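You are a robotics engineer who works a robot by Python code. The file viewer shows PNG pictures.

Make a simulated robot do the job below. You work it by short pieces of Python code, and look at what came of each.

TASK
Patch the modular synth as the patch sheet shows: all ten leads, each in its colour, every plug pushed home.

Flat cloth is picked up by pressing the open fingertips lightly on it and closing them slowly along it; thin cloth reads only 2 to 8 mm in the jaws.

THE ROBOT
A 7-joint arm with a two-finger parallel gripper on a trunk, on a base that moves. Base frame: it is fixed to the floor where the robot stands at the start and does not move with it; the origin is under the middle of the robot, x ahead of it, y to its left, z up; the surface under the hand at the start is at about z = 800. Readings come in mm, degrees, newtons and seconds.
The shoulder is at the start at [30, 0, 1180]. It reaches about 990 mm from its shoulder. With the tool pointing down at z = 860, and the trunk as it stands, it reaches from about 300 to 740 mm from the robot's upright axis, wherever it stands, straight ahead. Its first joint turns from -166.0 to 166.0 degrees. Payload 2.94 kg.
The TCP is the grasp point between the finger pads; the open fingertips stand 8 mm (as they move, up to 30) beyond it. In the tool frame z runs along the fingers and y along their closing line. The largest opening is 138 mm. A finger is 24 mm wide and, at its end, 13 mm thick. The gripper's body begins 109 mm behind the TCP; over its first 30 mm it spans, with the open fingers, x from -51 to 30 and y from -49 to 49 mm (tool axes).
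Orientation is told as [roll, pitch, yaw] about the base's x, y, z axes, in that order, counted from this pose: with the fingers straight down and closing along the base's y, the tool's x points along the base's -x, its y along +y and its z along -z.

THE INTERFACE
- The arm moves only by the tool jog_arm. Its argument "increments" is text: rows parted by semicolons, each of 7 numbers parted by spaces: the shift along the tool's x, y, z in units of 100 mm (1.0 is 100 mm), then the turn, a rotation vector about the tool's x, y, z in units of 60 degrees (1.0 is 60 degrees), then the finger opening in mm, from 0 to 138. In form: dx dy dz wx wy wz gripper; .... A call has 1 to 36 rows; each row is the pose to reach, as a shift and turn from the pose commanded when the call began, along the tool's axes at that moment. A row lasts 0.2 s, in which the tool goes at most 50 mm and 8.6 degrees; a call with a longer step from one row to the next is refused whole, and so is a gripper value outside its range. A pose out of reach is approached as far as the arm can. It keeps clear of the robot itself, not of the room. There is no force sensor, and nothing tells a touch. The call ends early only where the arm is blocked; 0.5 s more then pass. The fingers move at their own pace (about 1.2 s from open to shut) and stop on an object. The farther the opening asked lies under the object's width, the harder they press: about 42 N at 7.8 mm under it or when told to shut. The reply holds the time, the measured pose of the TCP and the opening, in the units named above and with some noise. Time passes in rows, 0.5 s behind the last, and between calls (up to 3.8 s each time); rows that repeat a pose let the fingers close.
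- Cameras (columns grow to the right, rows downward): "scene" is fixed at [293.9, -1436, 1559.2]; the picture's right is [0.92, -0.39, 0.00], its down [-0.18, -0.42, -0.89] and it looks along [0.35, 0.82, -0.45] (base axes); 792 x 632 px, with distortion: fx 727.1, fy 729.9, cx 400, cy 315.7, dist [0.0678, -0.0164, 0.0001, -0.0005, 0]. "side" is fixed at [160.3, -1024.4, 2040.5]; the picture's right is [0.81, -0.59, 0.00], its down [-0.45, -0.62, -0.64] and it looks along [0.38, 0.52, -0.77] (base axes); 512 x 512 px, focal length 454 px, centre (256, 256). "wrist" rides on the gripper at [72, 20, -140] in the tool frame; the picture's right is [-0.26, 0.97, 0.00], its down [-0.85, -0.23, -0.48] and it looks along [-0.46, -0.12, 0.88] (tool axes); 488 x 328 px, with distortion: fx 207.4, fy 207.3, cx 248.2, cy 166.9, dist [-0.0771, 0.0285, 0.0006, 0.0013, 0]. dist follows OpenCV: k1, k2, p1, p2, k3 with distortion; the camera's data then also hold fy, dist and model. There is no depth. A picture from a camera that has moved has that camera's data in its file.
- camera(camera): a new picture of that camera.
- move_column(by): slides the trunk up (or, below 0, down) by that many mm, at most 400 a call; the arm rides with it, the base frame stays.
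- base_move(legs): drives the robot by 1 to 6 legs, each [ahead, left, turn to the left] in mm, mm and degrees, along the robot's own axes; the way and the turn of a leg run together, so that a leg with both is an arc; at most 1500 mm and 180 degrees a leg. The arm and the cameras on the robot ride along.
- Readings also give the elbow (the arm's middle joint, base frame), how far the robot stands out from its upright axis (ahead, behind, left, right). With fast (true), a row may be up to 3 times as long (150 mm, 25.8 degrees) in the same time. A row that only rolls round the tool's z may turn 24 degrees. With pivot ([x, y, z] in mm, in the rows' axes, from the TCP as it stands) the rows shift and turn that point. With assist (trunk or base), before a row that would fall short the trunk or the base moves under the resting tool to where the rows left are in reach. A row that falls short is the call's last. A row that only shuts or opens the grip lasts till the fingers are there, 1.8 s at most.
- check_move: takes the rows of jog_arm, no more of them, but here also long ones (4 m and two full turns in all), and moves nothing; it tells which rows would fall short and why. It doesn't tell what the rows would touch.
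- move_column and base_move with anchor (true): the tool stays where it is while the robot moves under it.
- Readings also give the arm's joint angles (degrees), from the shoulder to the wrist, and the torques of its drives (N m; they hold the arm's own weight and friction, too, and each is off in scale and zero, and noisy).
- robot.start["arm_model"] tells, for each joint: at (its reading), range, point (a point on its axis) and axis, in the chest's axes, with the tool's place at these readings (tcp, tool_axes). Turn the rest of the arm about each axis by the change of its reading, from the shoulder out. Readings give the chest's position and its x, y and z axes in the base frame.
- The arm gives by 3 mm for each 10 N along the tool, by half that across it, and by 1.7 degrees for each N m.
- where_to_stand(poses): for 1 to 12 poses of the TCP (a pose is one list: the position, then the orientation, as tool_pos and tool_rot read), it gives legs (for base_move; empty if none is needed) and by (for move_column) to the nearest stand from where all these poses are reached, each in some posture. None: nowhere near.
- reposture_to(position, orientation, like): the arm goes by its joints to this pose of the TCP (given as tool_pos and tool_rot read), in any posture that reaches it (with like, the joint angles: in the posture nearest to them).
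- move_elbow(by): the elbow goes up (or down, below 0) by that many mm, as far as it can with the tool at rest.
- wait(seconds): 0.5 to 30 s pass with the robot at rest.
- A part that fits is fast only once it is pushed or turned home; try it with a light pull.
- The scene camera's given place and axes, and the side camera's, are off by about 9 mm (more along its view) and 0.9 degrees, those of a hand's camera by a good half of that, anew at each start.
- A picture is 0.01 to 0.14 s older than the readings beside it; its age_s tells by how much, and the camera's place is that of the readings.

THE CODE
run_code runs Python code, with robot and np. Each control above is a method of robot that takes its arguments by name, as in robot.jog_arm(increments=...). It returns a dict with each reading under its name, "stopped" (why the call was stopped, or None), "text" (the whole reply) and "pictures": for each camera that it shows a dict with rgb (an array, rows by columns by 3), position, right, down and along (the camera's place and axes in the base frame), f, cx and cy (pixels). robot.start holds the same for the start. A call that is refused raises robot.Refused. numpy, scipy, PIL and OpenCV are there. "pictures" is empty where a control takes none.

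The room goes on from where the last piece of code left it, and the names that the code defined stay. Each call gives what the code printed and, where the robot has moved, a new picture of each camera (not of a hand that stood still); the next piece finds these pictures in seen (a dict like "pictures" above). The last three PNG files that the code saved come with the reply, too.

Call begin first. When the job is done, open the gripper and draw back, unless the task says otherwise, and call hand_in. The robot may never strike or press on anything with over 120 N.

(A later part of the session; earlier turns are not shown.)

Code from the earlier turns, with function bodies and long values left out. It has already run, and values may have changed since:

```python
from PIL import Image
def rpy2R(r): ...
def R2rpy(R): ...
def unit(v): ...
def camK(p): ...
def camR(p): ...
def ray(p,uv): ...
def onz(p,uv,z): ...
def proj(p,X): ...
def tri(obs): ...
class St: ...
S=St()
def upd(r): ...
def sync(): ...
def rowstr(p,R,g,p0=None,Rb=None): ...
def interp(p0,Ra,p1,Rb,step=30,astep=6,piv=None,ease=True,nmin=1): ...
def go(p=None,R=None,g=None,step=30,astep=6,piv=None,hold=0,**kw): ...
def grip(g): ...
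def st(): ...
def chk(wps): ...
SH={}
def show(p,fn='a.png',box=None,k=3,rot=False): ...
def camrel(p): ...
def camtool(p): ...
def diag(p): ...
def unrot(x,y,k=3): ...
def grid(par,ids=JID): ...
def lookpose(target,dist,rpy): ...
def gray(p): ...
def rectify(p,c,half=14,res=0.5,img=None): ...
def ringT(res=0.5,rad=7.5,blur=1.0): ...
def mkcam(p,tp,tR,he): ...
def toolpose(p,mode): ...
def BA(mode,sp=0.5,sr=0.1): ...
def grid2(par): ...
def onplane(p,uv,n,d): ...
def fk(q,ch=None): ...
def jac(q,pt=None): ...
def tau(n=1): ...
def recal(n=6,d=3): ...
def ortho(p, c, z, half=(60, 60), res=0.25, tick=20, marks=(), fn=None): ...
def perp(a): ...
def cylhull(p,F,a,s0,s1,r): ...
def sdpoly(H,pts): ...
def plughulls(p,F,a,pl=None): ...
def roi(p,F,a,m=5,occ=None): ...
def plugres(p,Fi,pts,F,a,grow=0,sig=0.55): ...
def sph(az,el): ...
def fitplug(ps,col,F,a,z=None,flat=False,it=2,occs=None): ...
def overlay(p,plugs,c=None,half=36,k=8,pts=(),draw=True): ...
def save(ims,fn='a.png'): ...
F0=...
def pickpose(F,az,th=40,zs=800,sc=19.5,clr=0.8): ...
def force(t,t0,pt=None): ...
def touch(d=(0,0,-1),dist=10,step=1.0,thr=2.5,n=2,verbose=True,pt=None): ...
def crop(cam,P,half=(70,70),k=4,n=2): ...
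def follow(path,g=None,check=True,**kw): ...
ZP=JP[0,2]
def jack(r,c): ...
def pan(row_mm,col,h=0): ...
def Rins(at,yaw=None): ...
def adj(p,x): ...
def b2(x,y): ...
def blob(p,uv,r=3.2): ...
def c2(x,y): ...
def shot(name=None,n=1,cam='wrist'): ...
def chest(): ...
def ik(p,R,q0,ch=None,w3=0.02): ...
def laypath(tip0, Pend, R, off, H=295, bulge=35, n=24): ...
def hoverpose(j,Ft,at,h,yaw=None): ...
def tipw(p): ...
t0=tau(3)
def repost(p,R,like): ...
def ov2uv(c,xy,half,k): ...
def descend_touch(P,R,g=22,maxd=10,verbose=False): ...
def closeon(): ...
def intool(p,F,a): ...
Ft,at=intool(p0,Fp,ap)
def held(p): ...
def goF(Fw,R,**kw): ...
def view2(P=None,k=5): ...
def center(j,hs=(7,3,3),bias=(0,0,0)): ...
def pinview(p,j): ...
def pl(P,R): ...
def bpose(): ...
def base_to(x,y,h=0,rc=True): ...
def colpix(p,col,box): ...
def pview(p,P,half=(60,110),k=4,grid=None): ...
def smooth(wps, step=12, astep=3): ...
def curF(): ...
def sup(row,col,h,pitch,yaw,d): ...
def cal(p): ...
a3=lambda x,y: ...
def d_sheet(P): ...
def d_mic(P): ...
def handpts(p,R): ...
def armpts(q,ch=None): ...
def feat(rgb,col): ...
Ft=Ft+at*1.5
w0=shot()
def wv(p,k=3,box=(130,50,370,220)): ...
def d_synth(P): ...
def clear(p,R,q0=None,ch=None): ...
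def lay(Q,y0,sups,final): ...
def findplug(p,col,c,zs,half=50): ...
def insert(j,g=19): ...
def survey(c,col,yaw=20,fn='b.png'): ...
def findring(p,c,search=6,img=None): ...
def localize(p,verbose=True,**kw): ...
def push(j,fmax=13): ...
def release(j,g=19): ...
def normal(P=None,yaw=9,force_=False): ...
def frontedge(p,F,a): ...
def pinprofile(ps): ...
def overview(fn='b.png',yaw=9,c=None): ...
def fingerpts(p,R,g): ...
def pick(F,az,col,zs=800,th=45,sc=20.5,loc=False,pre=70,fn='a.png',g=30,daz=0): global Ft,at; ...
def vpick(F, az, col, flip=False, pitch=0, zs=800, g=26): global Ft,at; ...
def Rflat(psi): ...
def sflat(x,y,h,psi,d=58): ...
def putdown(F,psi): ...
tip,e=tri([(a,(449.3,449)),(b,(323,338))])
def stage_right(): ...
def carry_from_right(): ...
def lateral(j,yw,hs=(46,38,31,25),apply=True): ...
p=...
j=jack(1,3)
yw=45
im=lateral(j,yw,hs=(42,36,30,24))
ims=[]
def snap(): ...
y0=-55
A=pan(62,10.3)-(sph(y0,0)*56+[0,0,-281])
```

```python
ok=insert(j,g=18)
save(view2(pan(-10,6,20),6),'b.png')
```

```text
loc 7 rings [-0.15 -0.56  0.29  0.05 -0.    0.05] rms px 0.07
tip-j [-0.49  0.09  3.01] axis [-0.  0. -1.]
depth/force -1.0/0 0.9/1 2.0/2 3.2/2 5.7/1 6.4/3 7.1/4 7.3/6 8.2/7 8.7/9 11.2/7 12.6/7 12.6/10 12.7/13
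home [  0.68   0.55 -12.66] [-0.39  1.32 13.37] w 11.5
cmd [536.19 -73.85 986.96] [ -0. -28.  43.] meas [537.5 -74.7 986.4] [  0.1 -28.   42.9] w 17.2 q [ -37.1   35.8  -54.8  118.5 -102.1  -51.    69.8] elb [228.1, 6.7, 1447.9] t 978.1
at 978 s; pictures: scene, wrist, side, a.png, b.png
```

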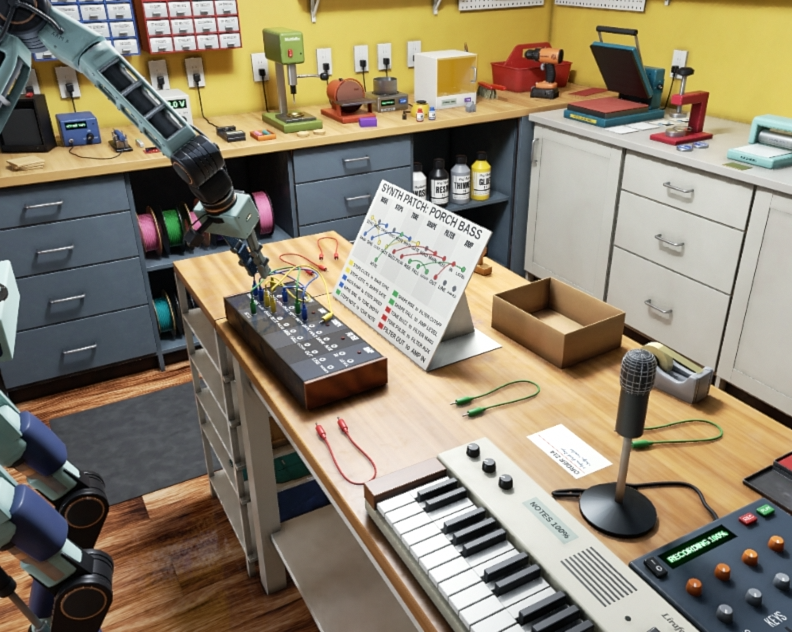

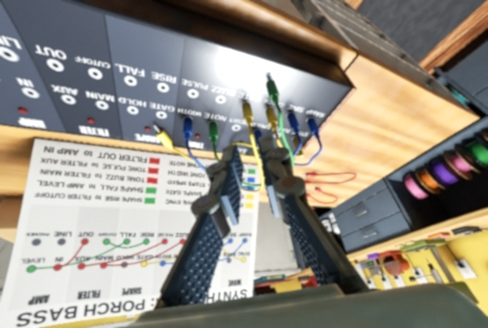

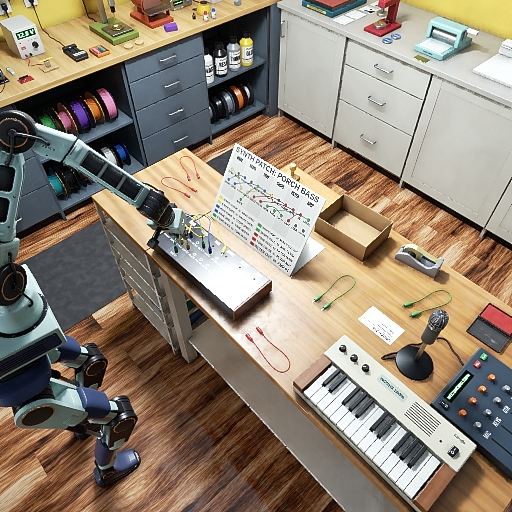

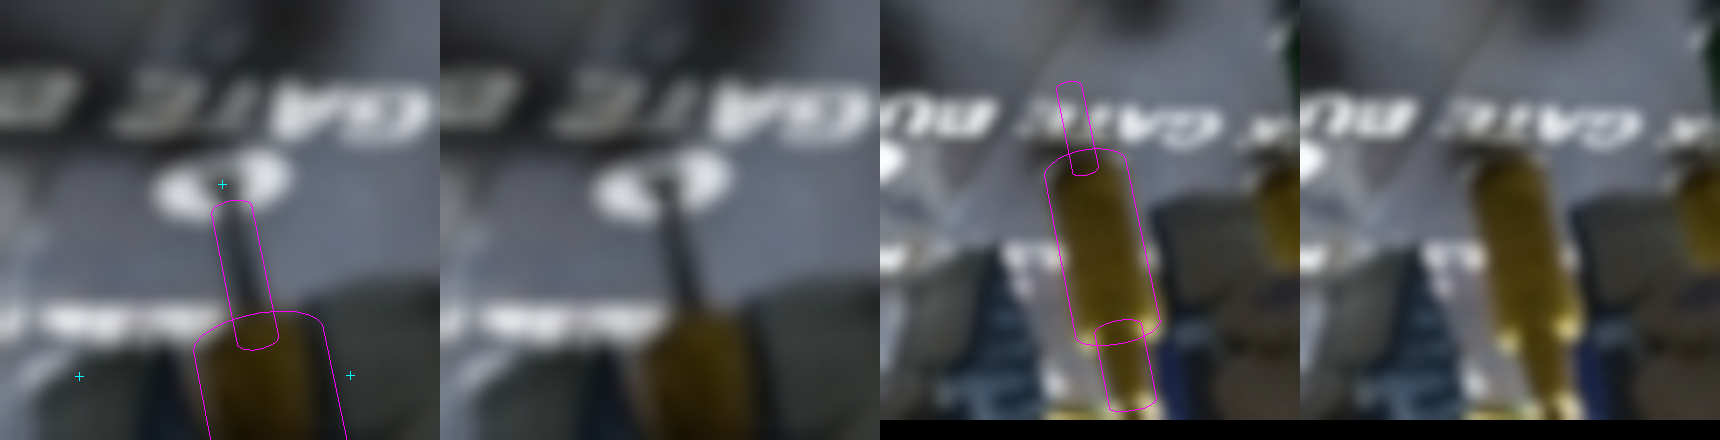

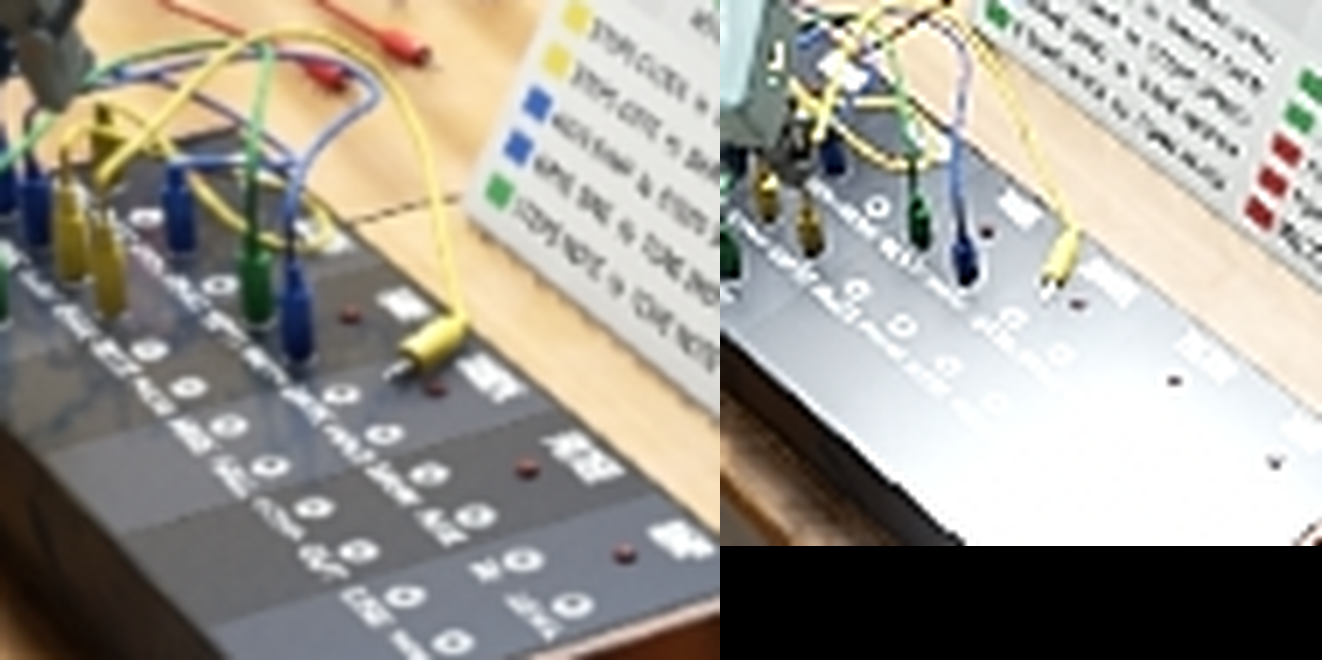

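```python
normal([500,-160,1130],50)
Rg=Rins(at,80); Fs=j+[0,0,0.9]
goF(Fs-Rg[:,2]*50+[0,0,70],Rg,g=20); goF(Fs-Rg[:,2]*45,Rg,step=12); goF(Fs-Rg[:,2]*24,Rg,step=8)
p=localize(shot(None,2)); e=(Fs-Rg[:,2]*24)-(p['ep']+p['eR']@Ft); print(e); w0=wv(p,2.5)
go(S.p+e+Rg[:,2]*24,step=5); p=localize(shot(None,2)); print(p['ep']+p['eR']@Ft-Fs)
t0=tau(2); closeon(); print(force(tau(2),t0)); F0=curF().copy()
for yw in (72,62,52,43):
    goF(F0,Rins(at,yw),astep=2.5); t=tau(2); p=localize(shot(None,1),False); print(yw,p['ep']+p['eR']@Ft-Fs,R2rpy(p['eR']),t-t0)
save([w0]+view2(pan(0,6,20),5),'b.png')
```

```text
Traceback (most recent call last):
  File "code84", line 2, in <module>
    normal([500,-160,1130],50)
    ~~~~~~^^^^^^^^^^^^^^^^^^^^
  File "code60", line 6, in normal
    if force_ or np.abs(q-S.q).max()>50: repost(P,[0,0,yaw],q)
                                         ~~~~~~^^^^^^^^^^^^^^^
  File "code30", line 4, in repost
    r=robot.reposture_to(position=[float(x) for x in p],orientation=[float(x) for x in R2rpy(R)],like=[float(x) for x in like])
Refused: it found no way there; nothing moved
at 981 s; pictures: scene, wrist, side
```

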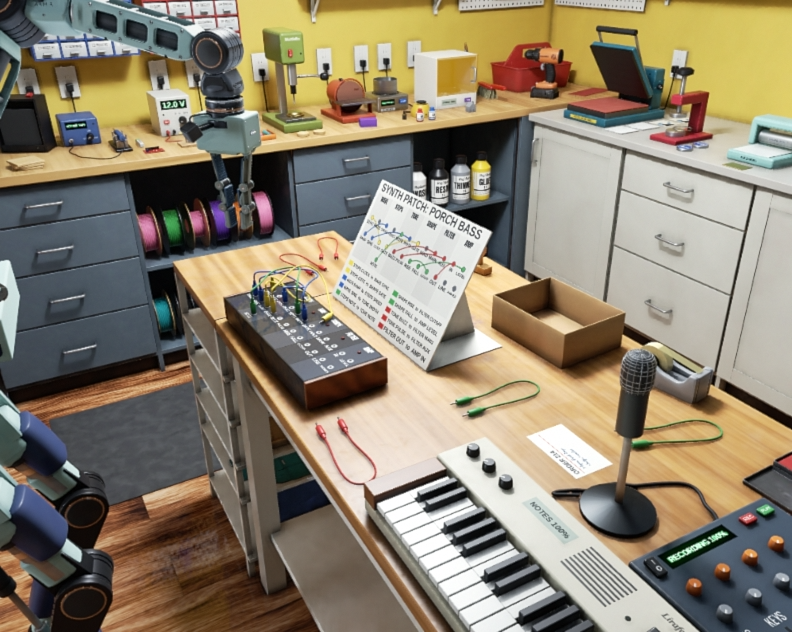

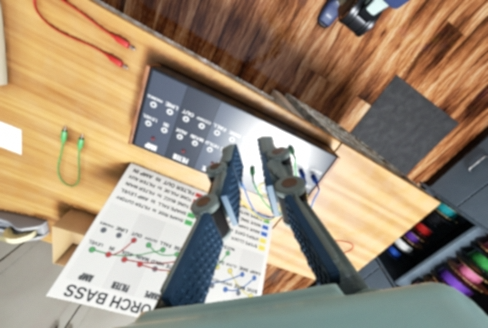

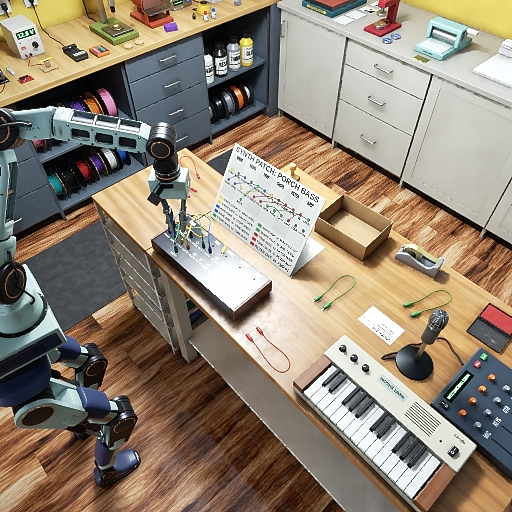

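```python
def normal(P=None,yaw=20,force_=False):
    P=np.array([500,S.p[1],1130.]) if P is None else np.array(P,float)
    if S.p[2]<1060: go([S.p[0],S.p[1],1060])
    b=bpose()
    for dP,rp in [((0,0,0),[0,0,20]),((20,0,-40),[0,-20,10]),((0,0,-30),[0,-10,0]),((-30,0,-40),[0,-25,0])]:
        go(P+dP,rp); q,e=ik(P+dP,rp,[0,20,0,100,0,60,0])
        if not force_ and np.abs(q-S.q).max()<50: break
        try: repost(P+dP,rp,q); break
        except robot.Refused as ex: print('refused',S.q)
    go(P,[0,0,yaw])
normal([500,-160,1130],50)
Rg=Rins(at,80); Fs=j+[0,0,0.9]
goF(Fs-Rg[:,2]*50+[0,0,70],Rg,g=20); goF(Fs-Rg[:,2]*45,Rg,step=12); goF(Fs-Rg[:,2]*24,Rg,step=8)
p=localize(shot(None,2)); e=(Fs-Rg[:,2]*24)-(p['ep']+p['eR']@Ft); print(e); w0=wv(p,2.5)
go(S.p+e+Rg[:,2]*24,step=5); p=localize(shot(None,2)); print(p['ep']+p['eR']@Ft-Fs)
t0=tau(2); closeon(); print(force(tau(2),t0)); F0=curF().copy()
for yw in (72,62,52,43):
    goF(F0,Rins(at,yw),astep=2.5); t=tau(2); p=localize(shot(None,1),False); print(yw,p['ep']+p['eR']@Ft-Fs,R2rpy(p['eR']),t-t0)
save([w0]+view2(pan(0,6,20),5),'b.png')
```

```text
cmd [ 500. -160. 1130.] [ 0.  0. 20.] meas [ 499.9 -159.7 1129.9] [-0.2  0.1 20. ] w 17.0 q [  5.5  16.7  -0.9  95.3   0.1  67.9 -26.2] elb [164.0, -123.3, 1505.6] t 989.0
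loc 6 rings [-0.03 -0.83 -0.26  0.07  0.05  0.22] rms px 0.13
[-0.05  0.47  0.81]
loc 6 rings [ 0.14 -0.71 -0.45  0.01 -0.03  0.13] rms px 0.18
[ 0.09 -0.13  0.61]
width 12.2
[-0.03  0.37 -0.25]
72 [0.24 0.06 0.37] [ -0.02 -44.87  72.13] [ 0.06  0.63 -0.28 -0.92 -0.03 -0.18  0.02]
62 [0.28 0.02 0.31] [  0.02 -44.85  62.18] [-0.03  1.92  0.46  0.4  -0.28 -0.01 -0.03]
52 [ 0.22 -0.07  0.24] [ -0.14 -45.07  52.18] [ 0.32  2.96  1.98 -0.07 -0.43  0.08 -0.03]
43 [-0.06 -0.16  0.45] [ -0.02 -45.09  43.25] [ 0.4   4.46  4.26  2.43 -1.01  0.13 -0.06]
at 1007 s; pictures: scene, wrist, side, b.png
```

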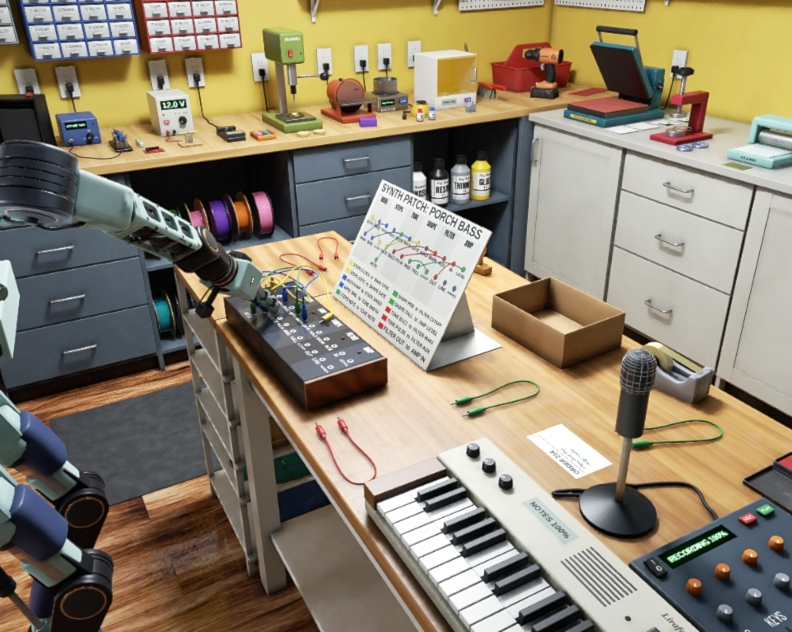

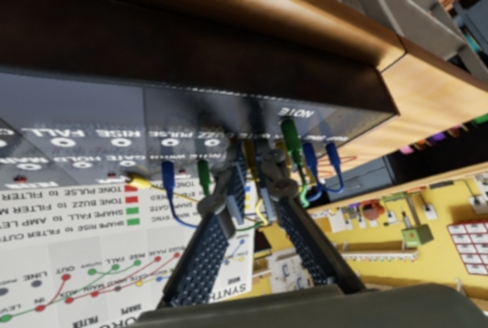

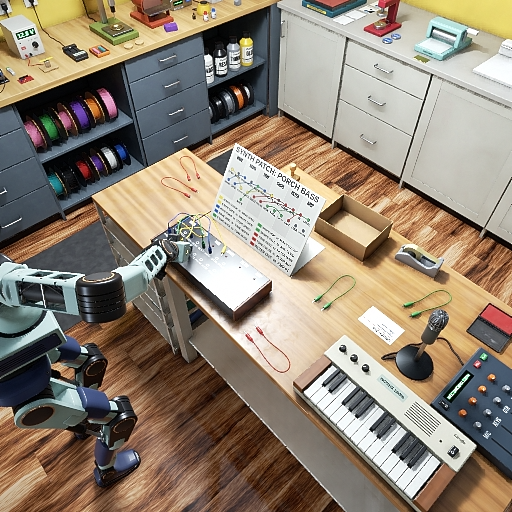

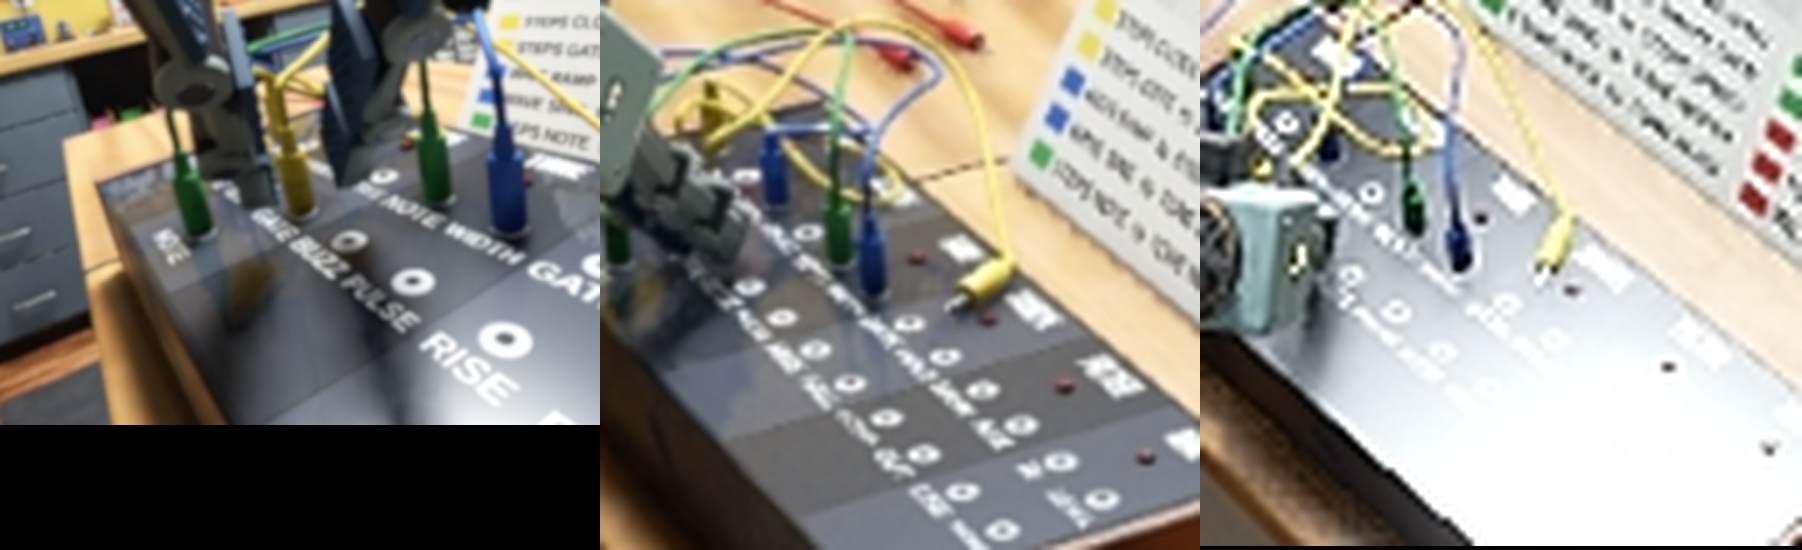

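```python
def press(j,d=7):
    t0=tau(2); p0=S.p.copy(); out=[]
    for k in np.arange(1.5,d+3,1.5):
        go(p0+[0,0,-k]); Fv=force(tau(2),t0,S.p+S.R@Ft); q=localize(shot(None,1),False); out.append('%.1f/%.0f'%(-(tipw(q)-j)[2],Fv[2]))
        if Fv[2]>11: break
    print('press',' '.join(out)); go(p0+[0,0,-0.5])
press(j); im=release(j,g=18); save(im,'a.png'); st()
normal([520,-160,1130],20)
go([690,-150,1030],[0,0,20],g=80); p=localize(shot('f1',3)); F,az=findplug(p,'Y',pan(-30,6.2),ZP,half=20); st()
ortho(p,pan(0,6),ZP+6,(85,130),0.3,20,marks=[F,F-sph(az,0)*36],fn='b.png');
```

```text
press 12.2/3 12.2/7 12.1/9 12.3/13
cmd [536.26 -73.81 987.69] [ -0. -28.  43.] meas [536.1 -74.3 987.4] [  0.1 -28.1  42.8] w 18.4 q [ 15.4  23.9   9.3 118.6  43.9  25.9 -88.3] elb [201.5, -149.2, 1483.1] t 1015.2
loc 10 rings [-0.39 -0.2  -0.35  0.03  0.04  0.01] rms px 0.05
found 176 [ 653.39 -134.35  863.31] {'rms': 0.179, 'grow': -0.51, 'az': -138.6, 'el': 0.0}
cmd [ 690. -150. 1030.] [ 0.  0. 20.] meas [ 689.7 -150.2 1031.4] [ 0.1  0.1 19.9] w 80.3 q [  1.   54.7  -6.4  48.3   5.4  77.3 -25.9] elb [343.2, -119.0, 1344.9] t 1020.2
at 1020 s; pictures: scene, wrist, side, a.png, b.png
```

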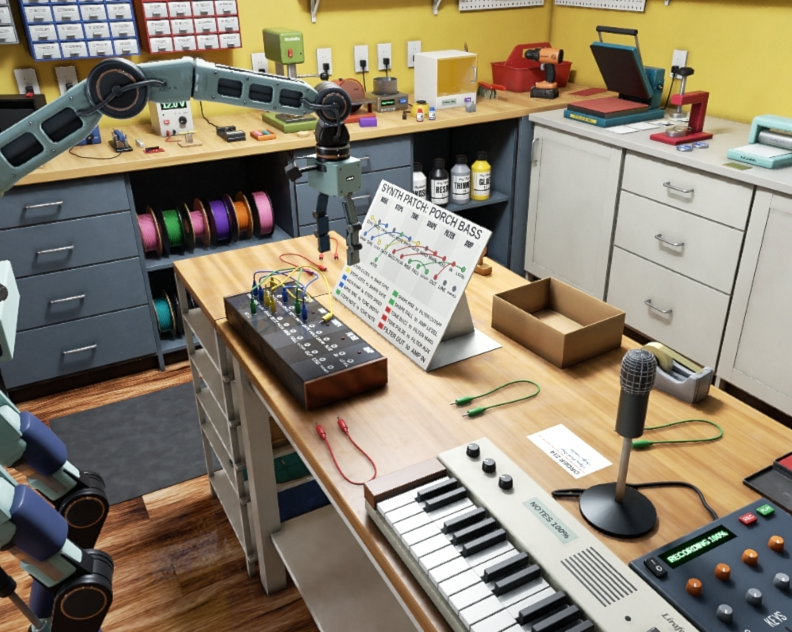

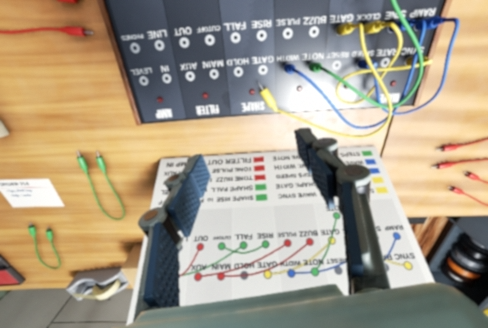

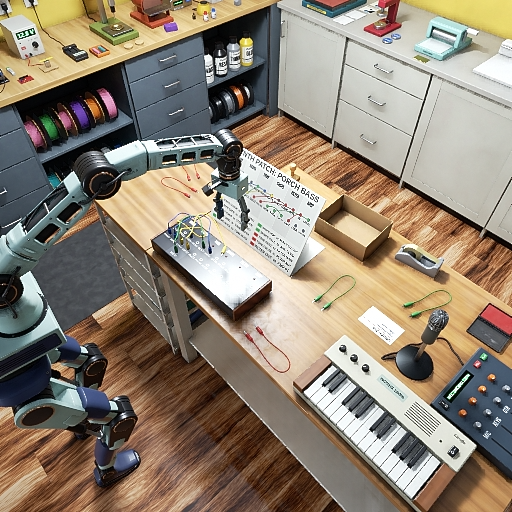

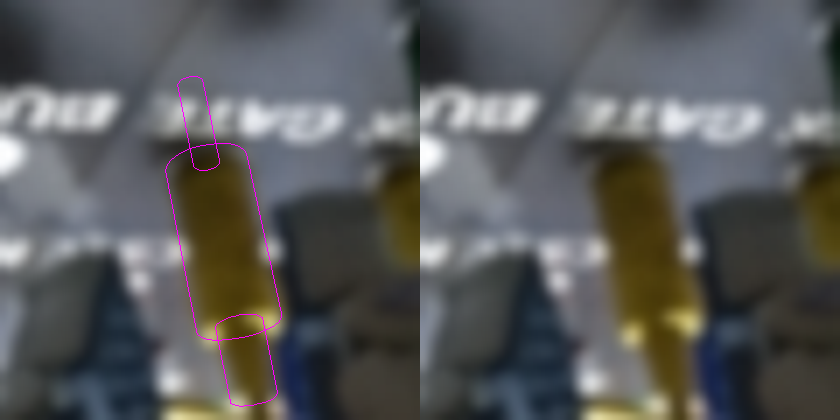

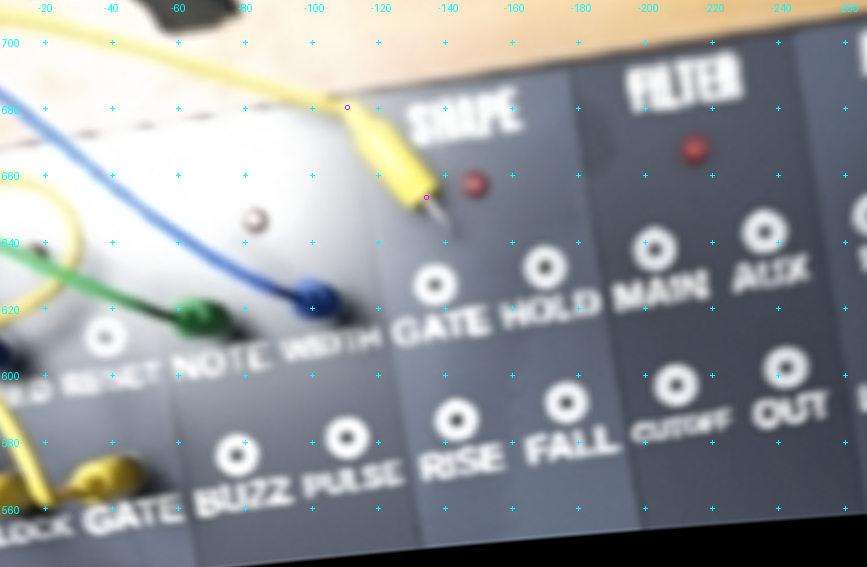

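```python
go([560,-150,1100],[0,0,30],g=26); base_to(140,-70)
P,R=pickpose(F,az,50,ZP,21.5); print(P,clear(P,R),clear(P+[0,0,70],R))
print(chk([([660,-125,1040],[0,15,40]),(P+[0,0,70],R),(P,R)]))
print(fitplug([SH['f1'],SH['in1']],'Y',F,sph(az,0)))
```

```text
base [137.3 -71.2   0.3] None out [613.0, 283.0, 283.0, 283.0]
recal [ 0.43 -0.18  0.24] [-0.02 -0.09  0.03]
[ 675.49 -114.86  886.28] {'q': [-6.0, 67.0, -0.0, 60.0, -22.0, 88.0, -28.0], 'e': 0.0, 'sheet': 43, 'synth': 48, 'mic': 648, 'zmin': 902} {'q': [-9.0, 60.0, -5.0, 62.0, -18.0, 92.0, -32.0], 'e': 0.0, 'sheet': 78, 'synth': 116, 'mic': 644, 'zmin': 972}
every row is in reach
(array([ 654.4 , -131.79,  862.87]), array([-0.79, -0.61,  0.05]), {'rms': 0.223, 'grow': -0.76, 'az': -142.3, 'el': 2.7})
at 1026 s; pictures: scene, wrist, side
```

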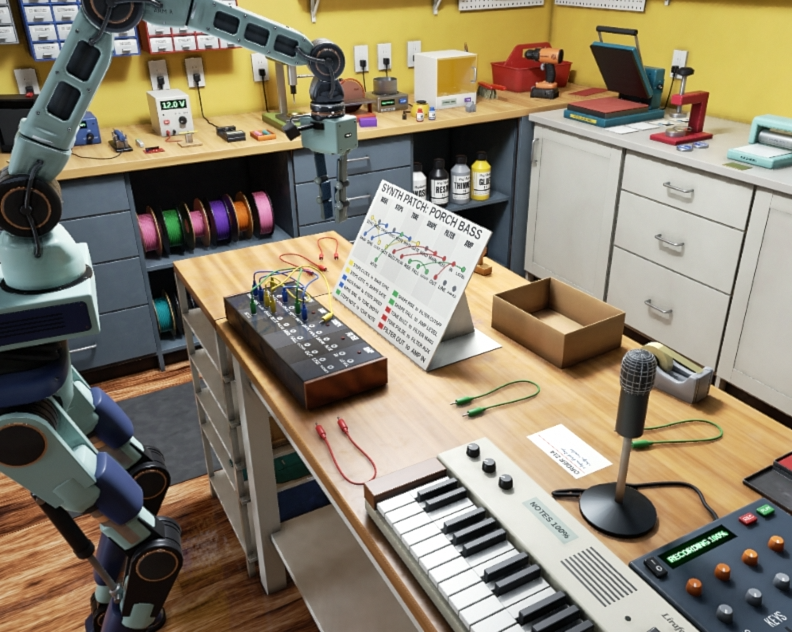

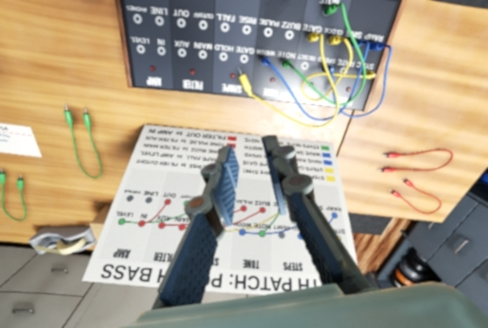

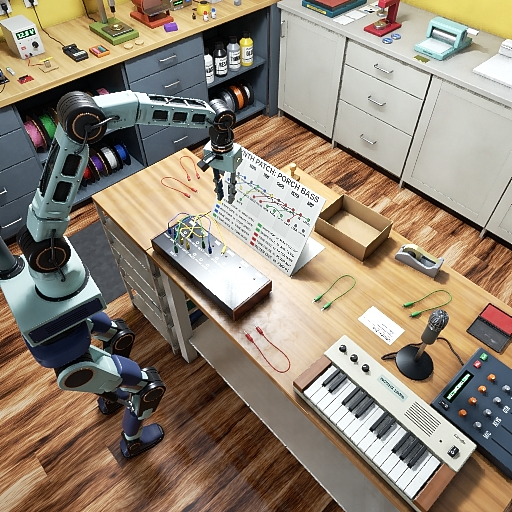

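```python
go([660,-125,1040],[0,15,40],g=26)
pick(F,-140,'Y',zs=ZP,loc=True,th=50,sc=21.5,g=26); st()
```

```text
hover fit [ 654.17 -132.79  863.31] {'rms': 0.155, 'grow': 1.75, 'az': -139.3, 'el': 0.0}
touch True 4.9 z-P 0.5
pre fit [ 653.19 -133.57  863.31] {'rms': 0.135, 'grow': 1.86, 'az': -139.5, 'el': 0.0} edge [1.3 1.5]
in tool [ 7.22  0.25 38.13] [0.76 0.   0.65] theta 49.8 raw [ 7.22 -0.29 38.13] [0.76 0.01 0.65]
offset from corner 3.68
width 11.2
Ft [ 7.36  0.4  37.76] w 11.2
cmd [ 675.34 -113.39  917.23] [ 0.  40.  40.7] meas [ 674.3 -112.4  917.3] [ 0.1 40.1 41. ] w 11.2 q [-11.3  64.1 -10.   60.9 -13.7  88.7 -32.4] elb [497.4, -10.3, 1294.7] t 1041.6
at 1042 s; pictures: scene, wrist, side, a.png
```

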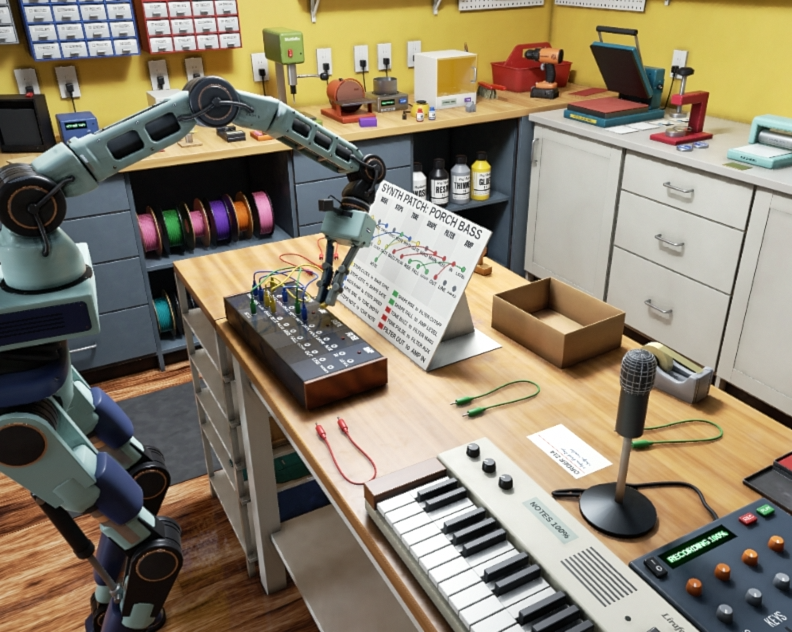

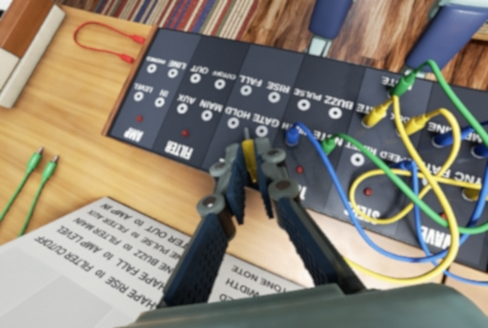

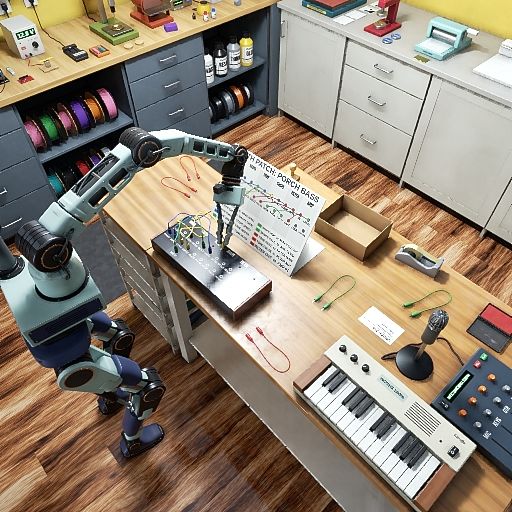

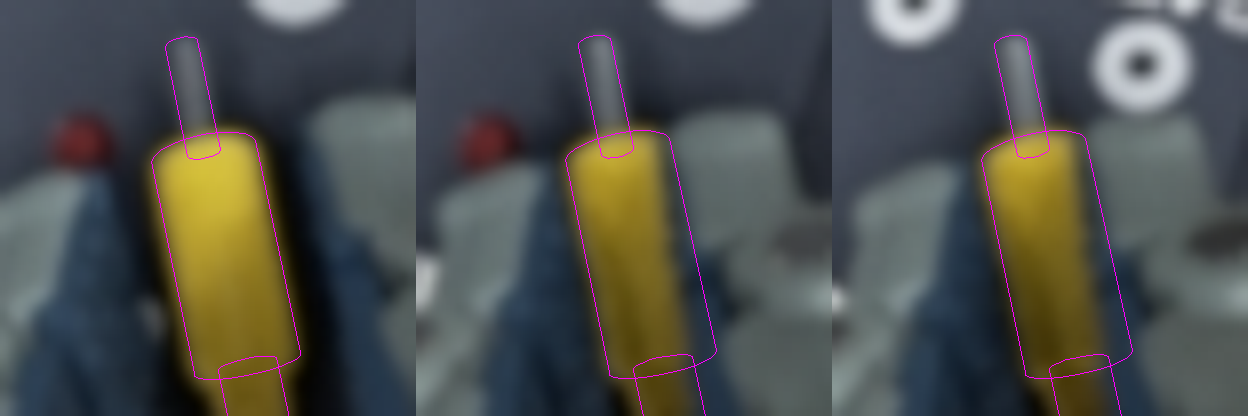

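```python
j=jack(0,6); yw=42
follow(smooth([(pan(-10,6.6,90),[0,15,40]),(pan(5,6.6,110),[0,-25,yw]),(pan(10,6.3,70),Rins(at,yw))]))
im=lateral(j,yw,hs=(44,37,30,24)); st(); save([im]+view2(pan(20,5.5,30),5),'b.png'); save([wv(shot(None,2))],'c.png')
```

```text
pin lateral [(-0.09, 100), (-0.02, 68), (0.54, 50)]
cmd [ 610.01 -152.72  911.31] [  0.  -49.8  42. ] meas [ 609.5 -152.6  911.9] [ -0.2 -49.9  42.3] w 11.2 q [  63.5   44.5   28.8  127.6   78.8   30.5 -160.9] elb [301.4, -307.9, 1403.4] t 1051.2
at 1051 s; pictures: scene, wrist, side, b.png, c.png
```

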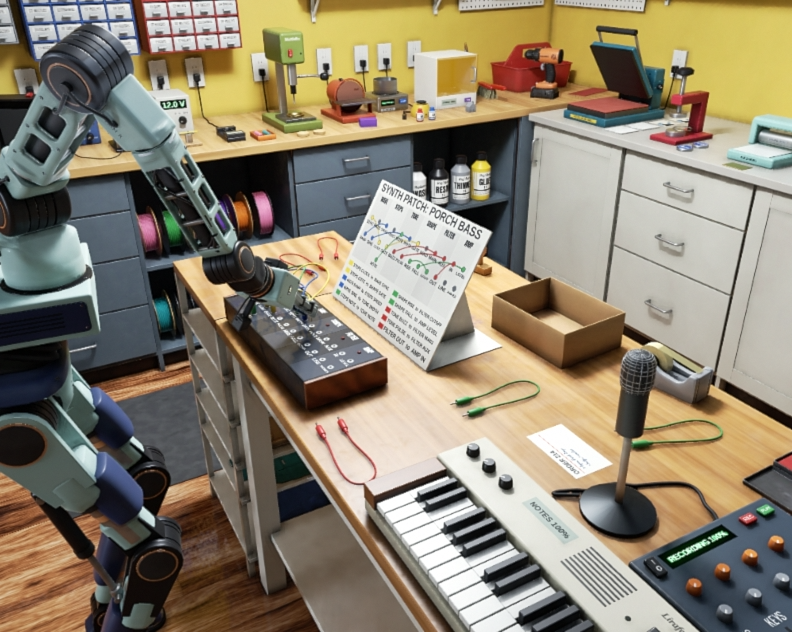

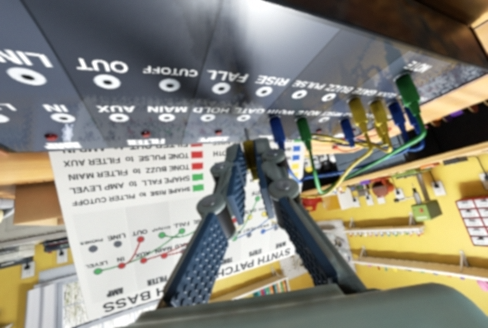

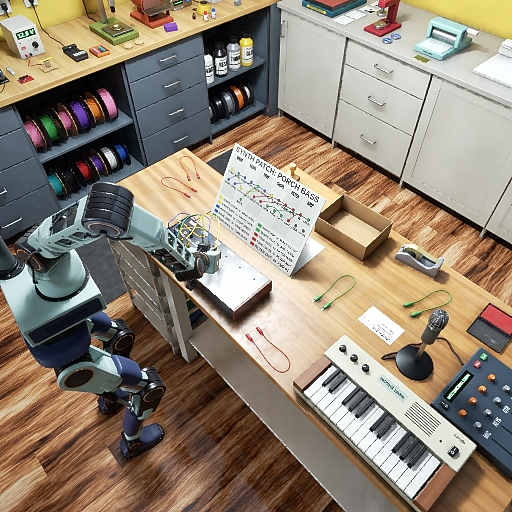

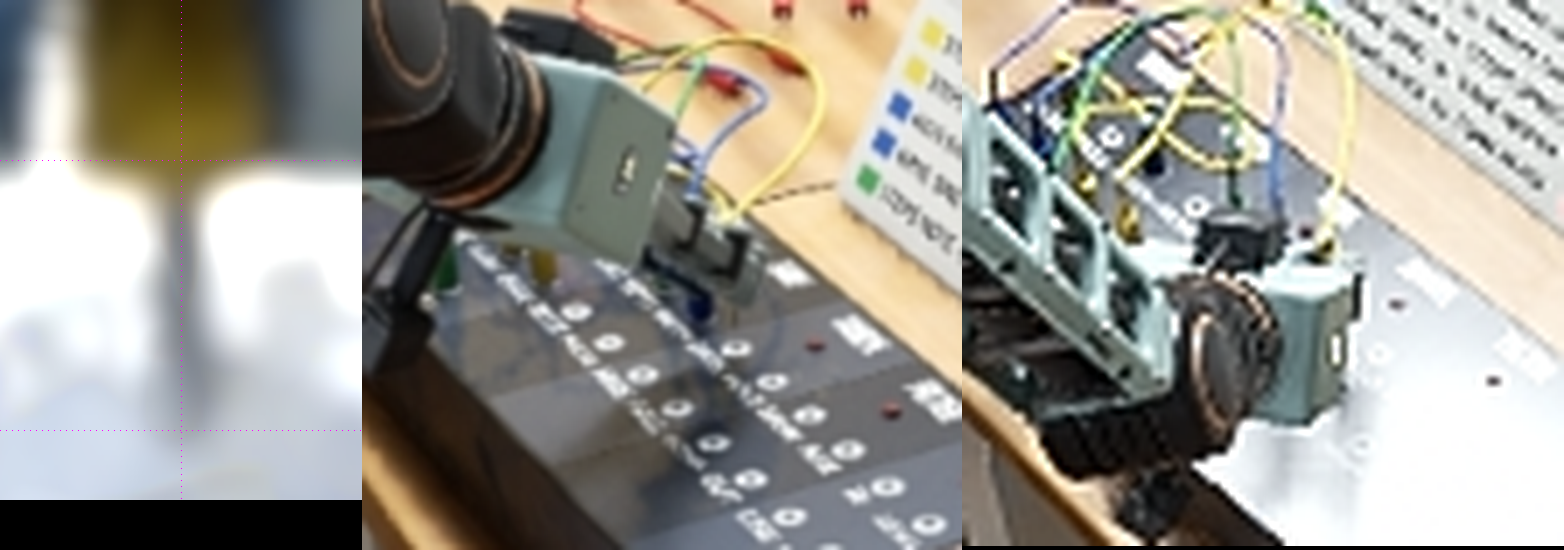

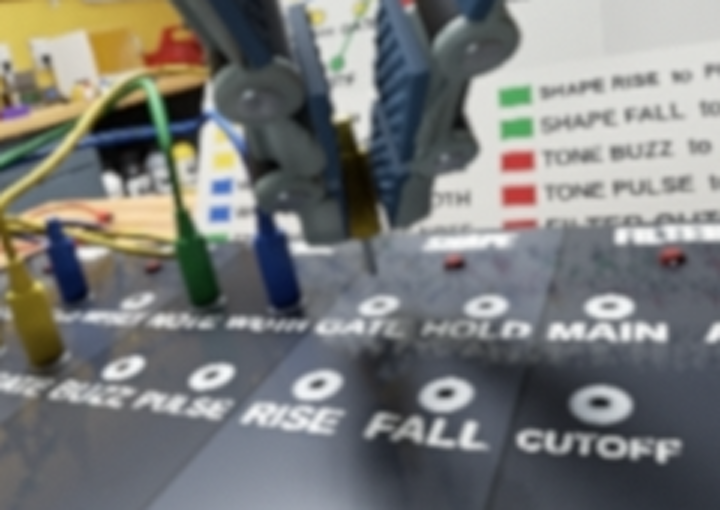

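```python
c=chk([(S.p+[0,0,-38],S.R)]); print(c)
if 'every' in c and insert(j,g=19):
    go(S.p+[0,-20,70]); overview(c=pan(20,5))
```

```text
every row is in reach
loc 11 rings [-0.14 -0.79 -0.14 -0.08  0.02 -0.02] rms px 0.15
tip-j [-0.71 -0.21  3.  ] axis [ 0. -0. -1.]
depth/force -0.3/0 1.6/-0 2.2/1 3.4/2 4.9/3 6.4/1 7.2/3 8.1/6 8.7/7 10.7/7 12.3/6 13.2/8 13.2/10 13.4/15
home [  0.24   0.02 -13.39] [-2.92 -1.4  14.64] w 11.2
cmd [ 592.24 -168.7   984.72] [ -0. -28.  42.] meas [ 591.1 -169.3  985.6] [  0.2 -28.   41.9] w 19.8 q [  40.6   20.3   12.8  125.6   43.6   32.9 -107.7] elb [285.0, -165.2, 1493.0] t 1071.7
at 1075 s; pictures: scene, wrist, side, a.png, b.png
```

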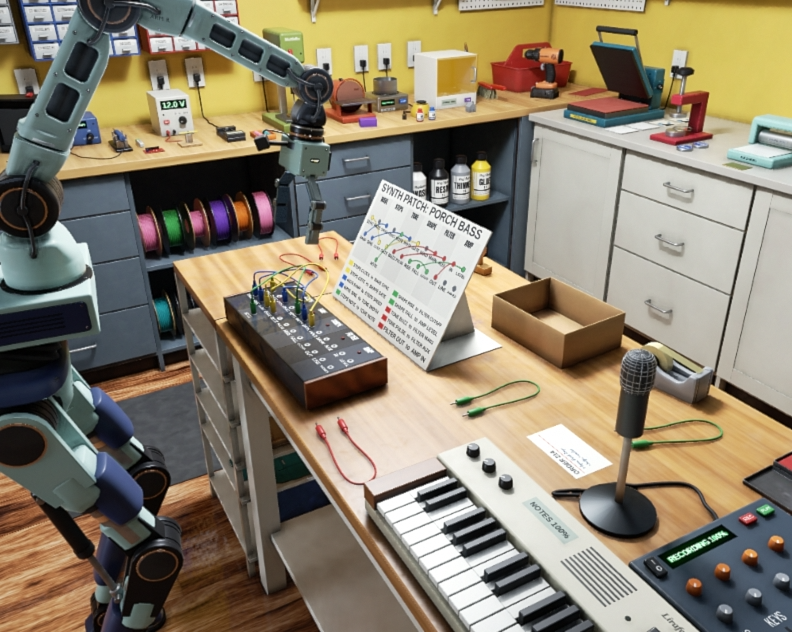

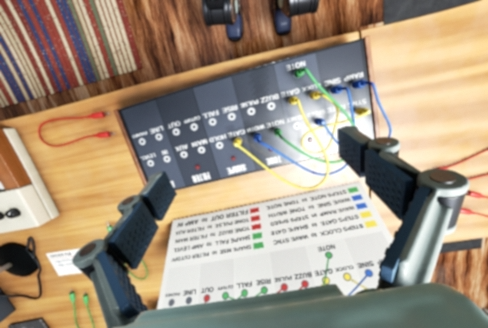

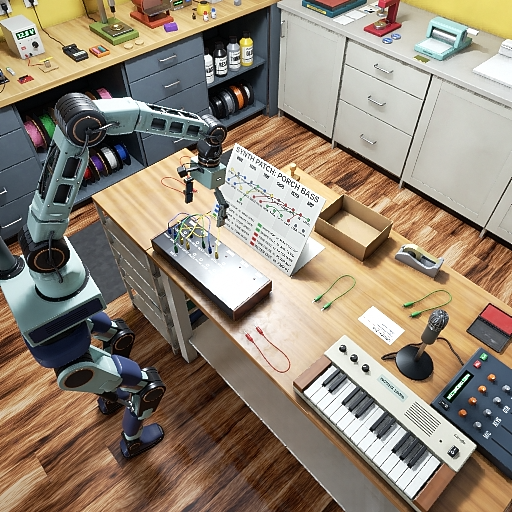

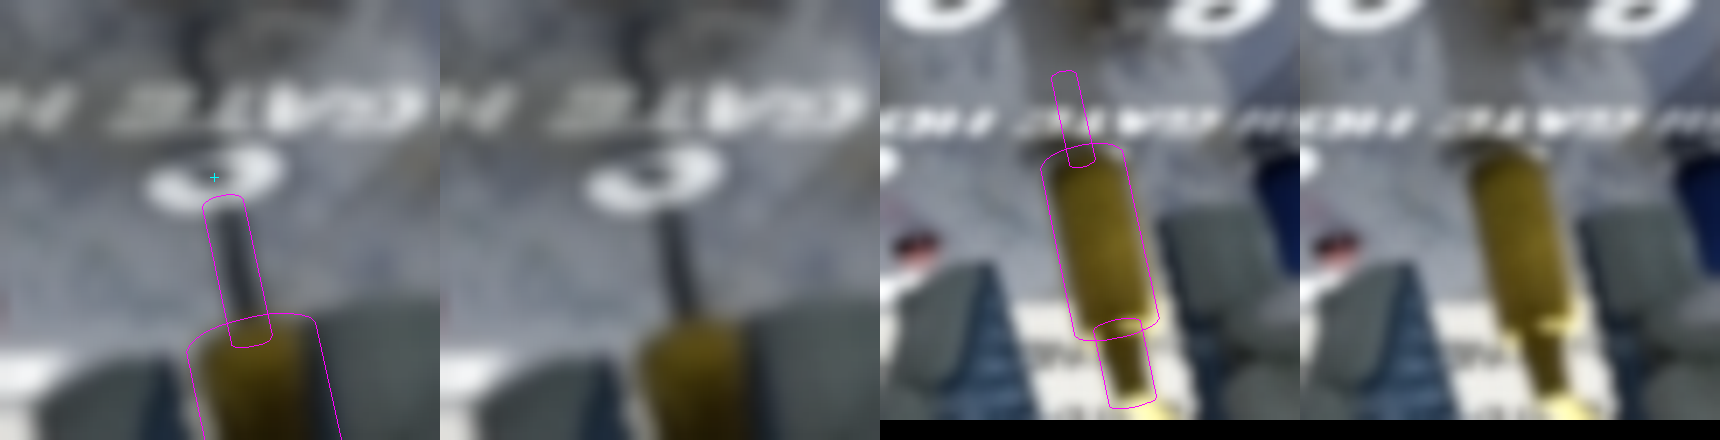

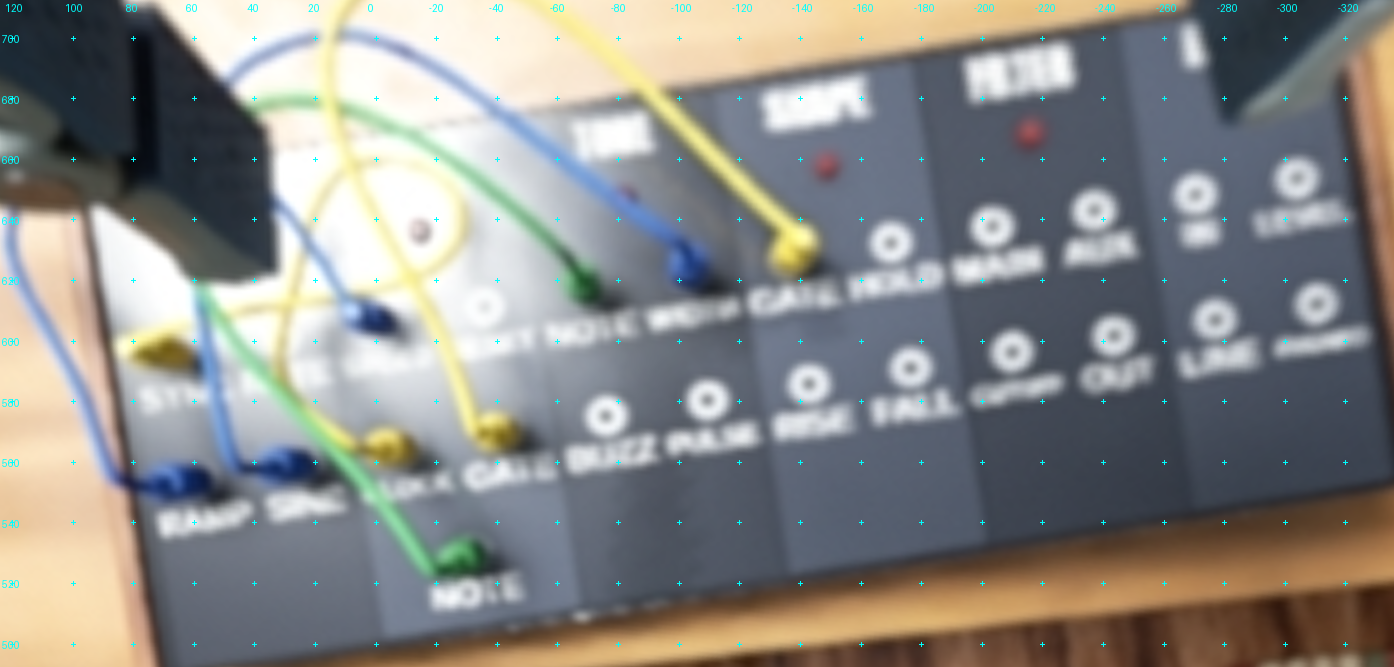

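```python
import inspect
st()
r=robot.camera(camera='scene')
from PIL import Image
Image.fromarray(r['pictures']['scene']['rgb']).resize((1584,1264),Image.LANCZOS).save('a.png')
r=robot.camera(camera='side')
Image.fromarray(r['pictures']['side']['rgb']).resize((1280,1280),Image.LANCZOS).save('b.png')
r=robot.camera(camera='wrist')
Image.fromarray(r['pictures']['wrist']['rgb']).resize((1464,984),Image.LANCZOS).save('c.png')
```

```text
cmd [ 617.55 -105.87 1060.  ] [-0. 12.  9.] meas [ 617.8 -105.2 1060.6] [ 0.  12.1  9.1] w 137.6 q [  4.8  26.3   2.3  94.1  -3.7  71.5 -10.3] elb [354.3, -82.1, 1475.6] t 1075.2
at 1075 s; pictures: a.png, b.png, c.png
```

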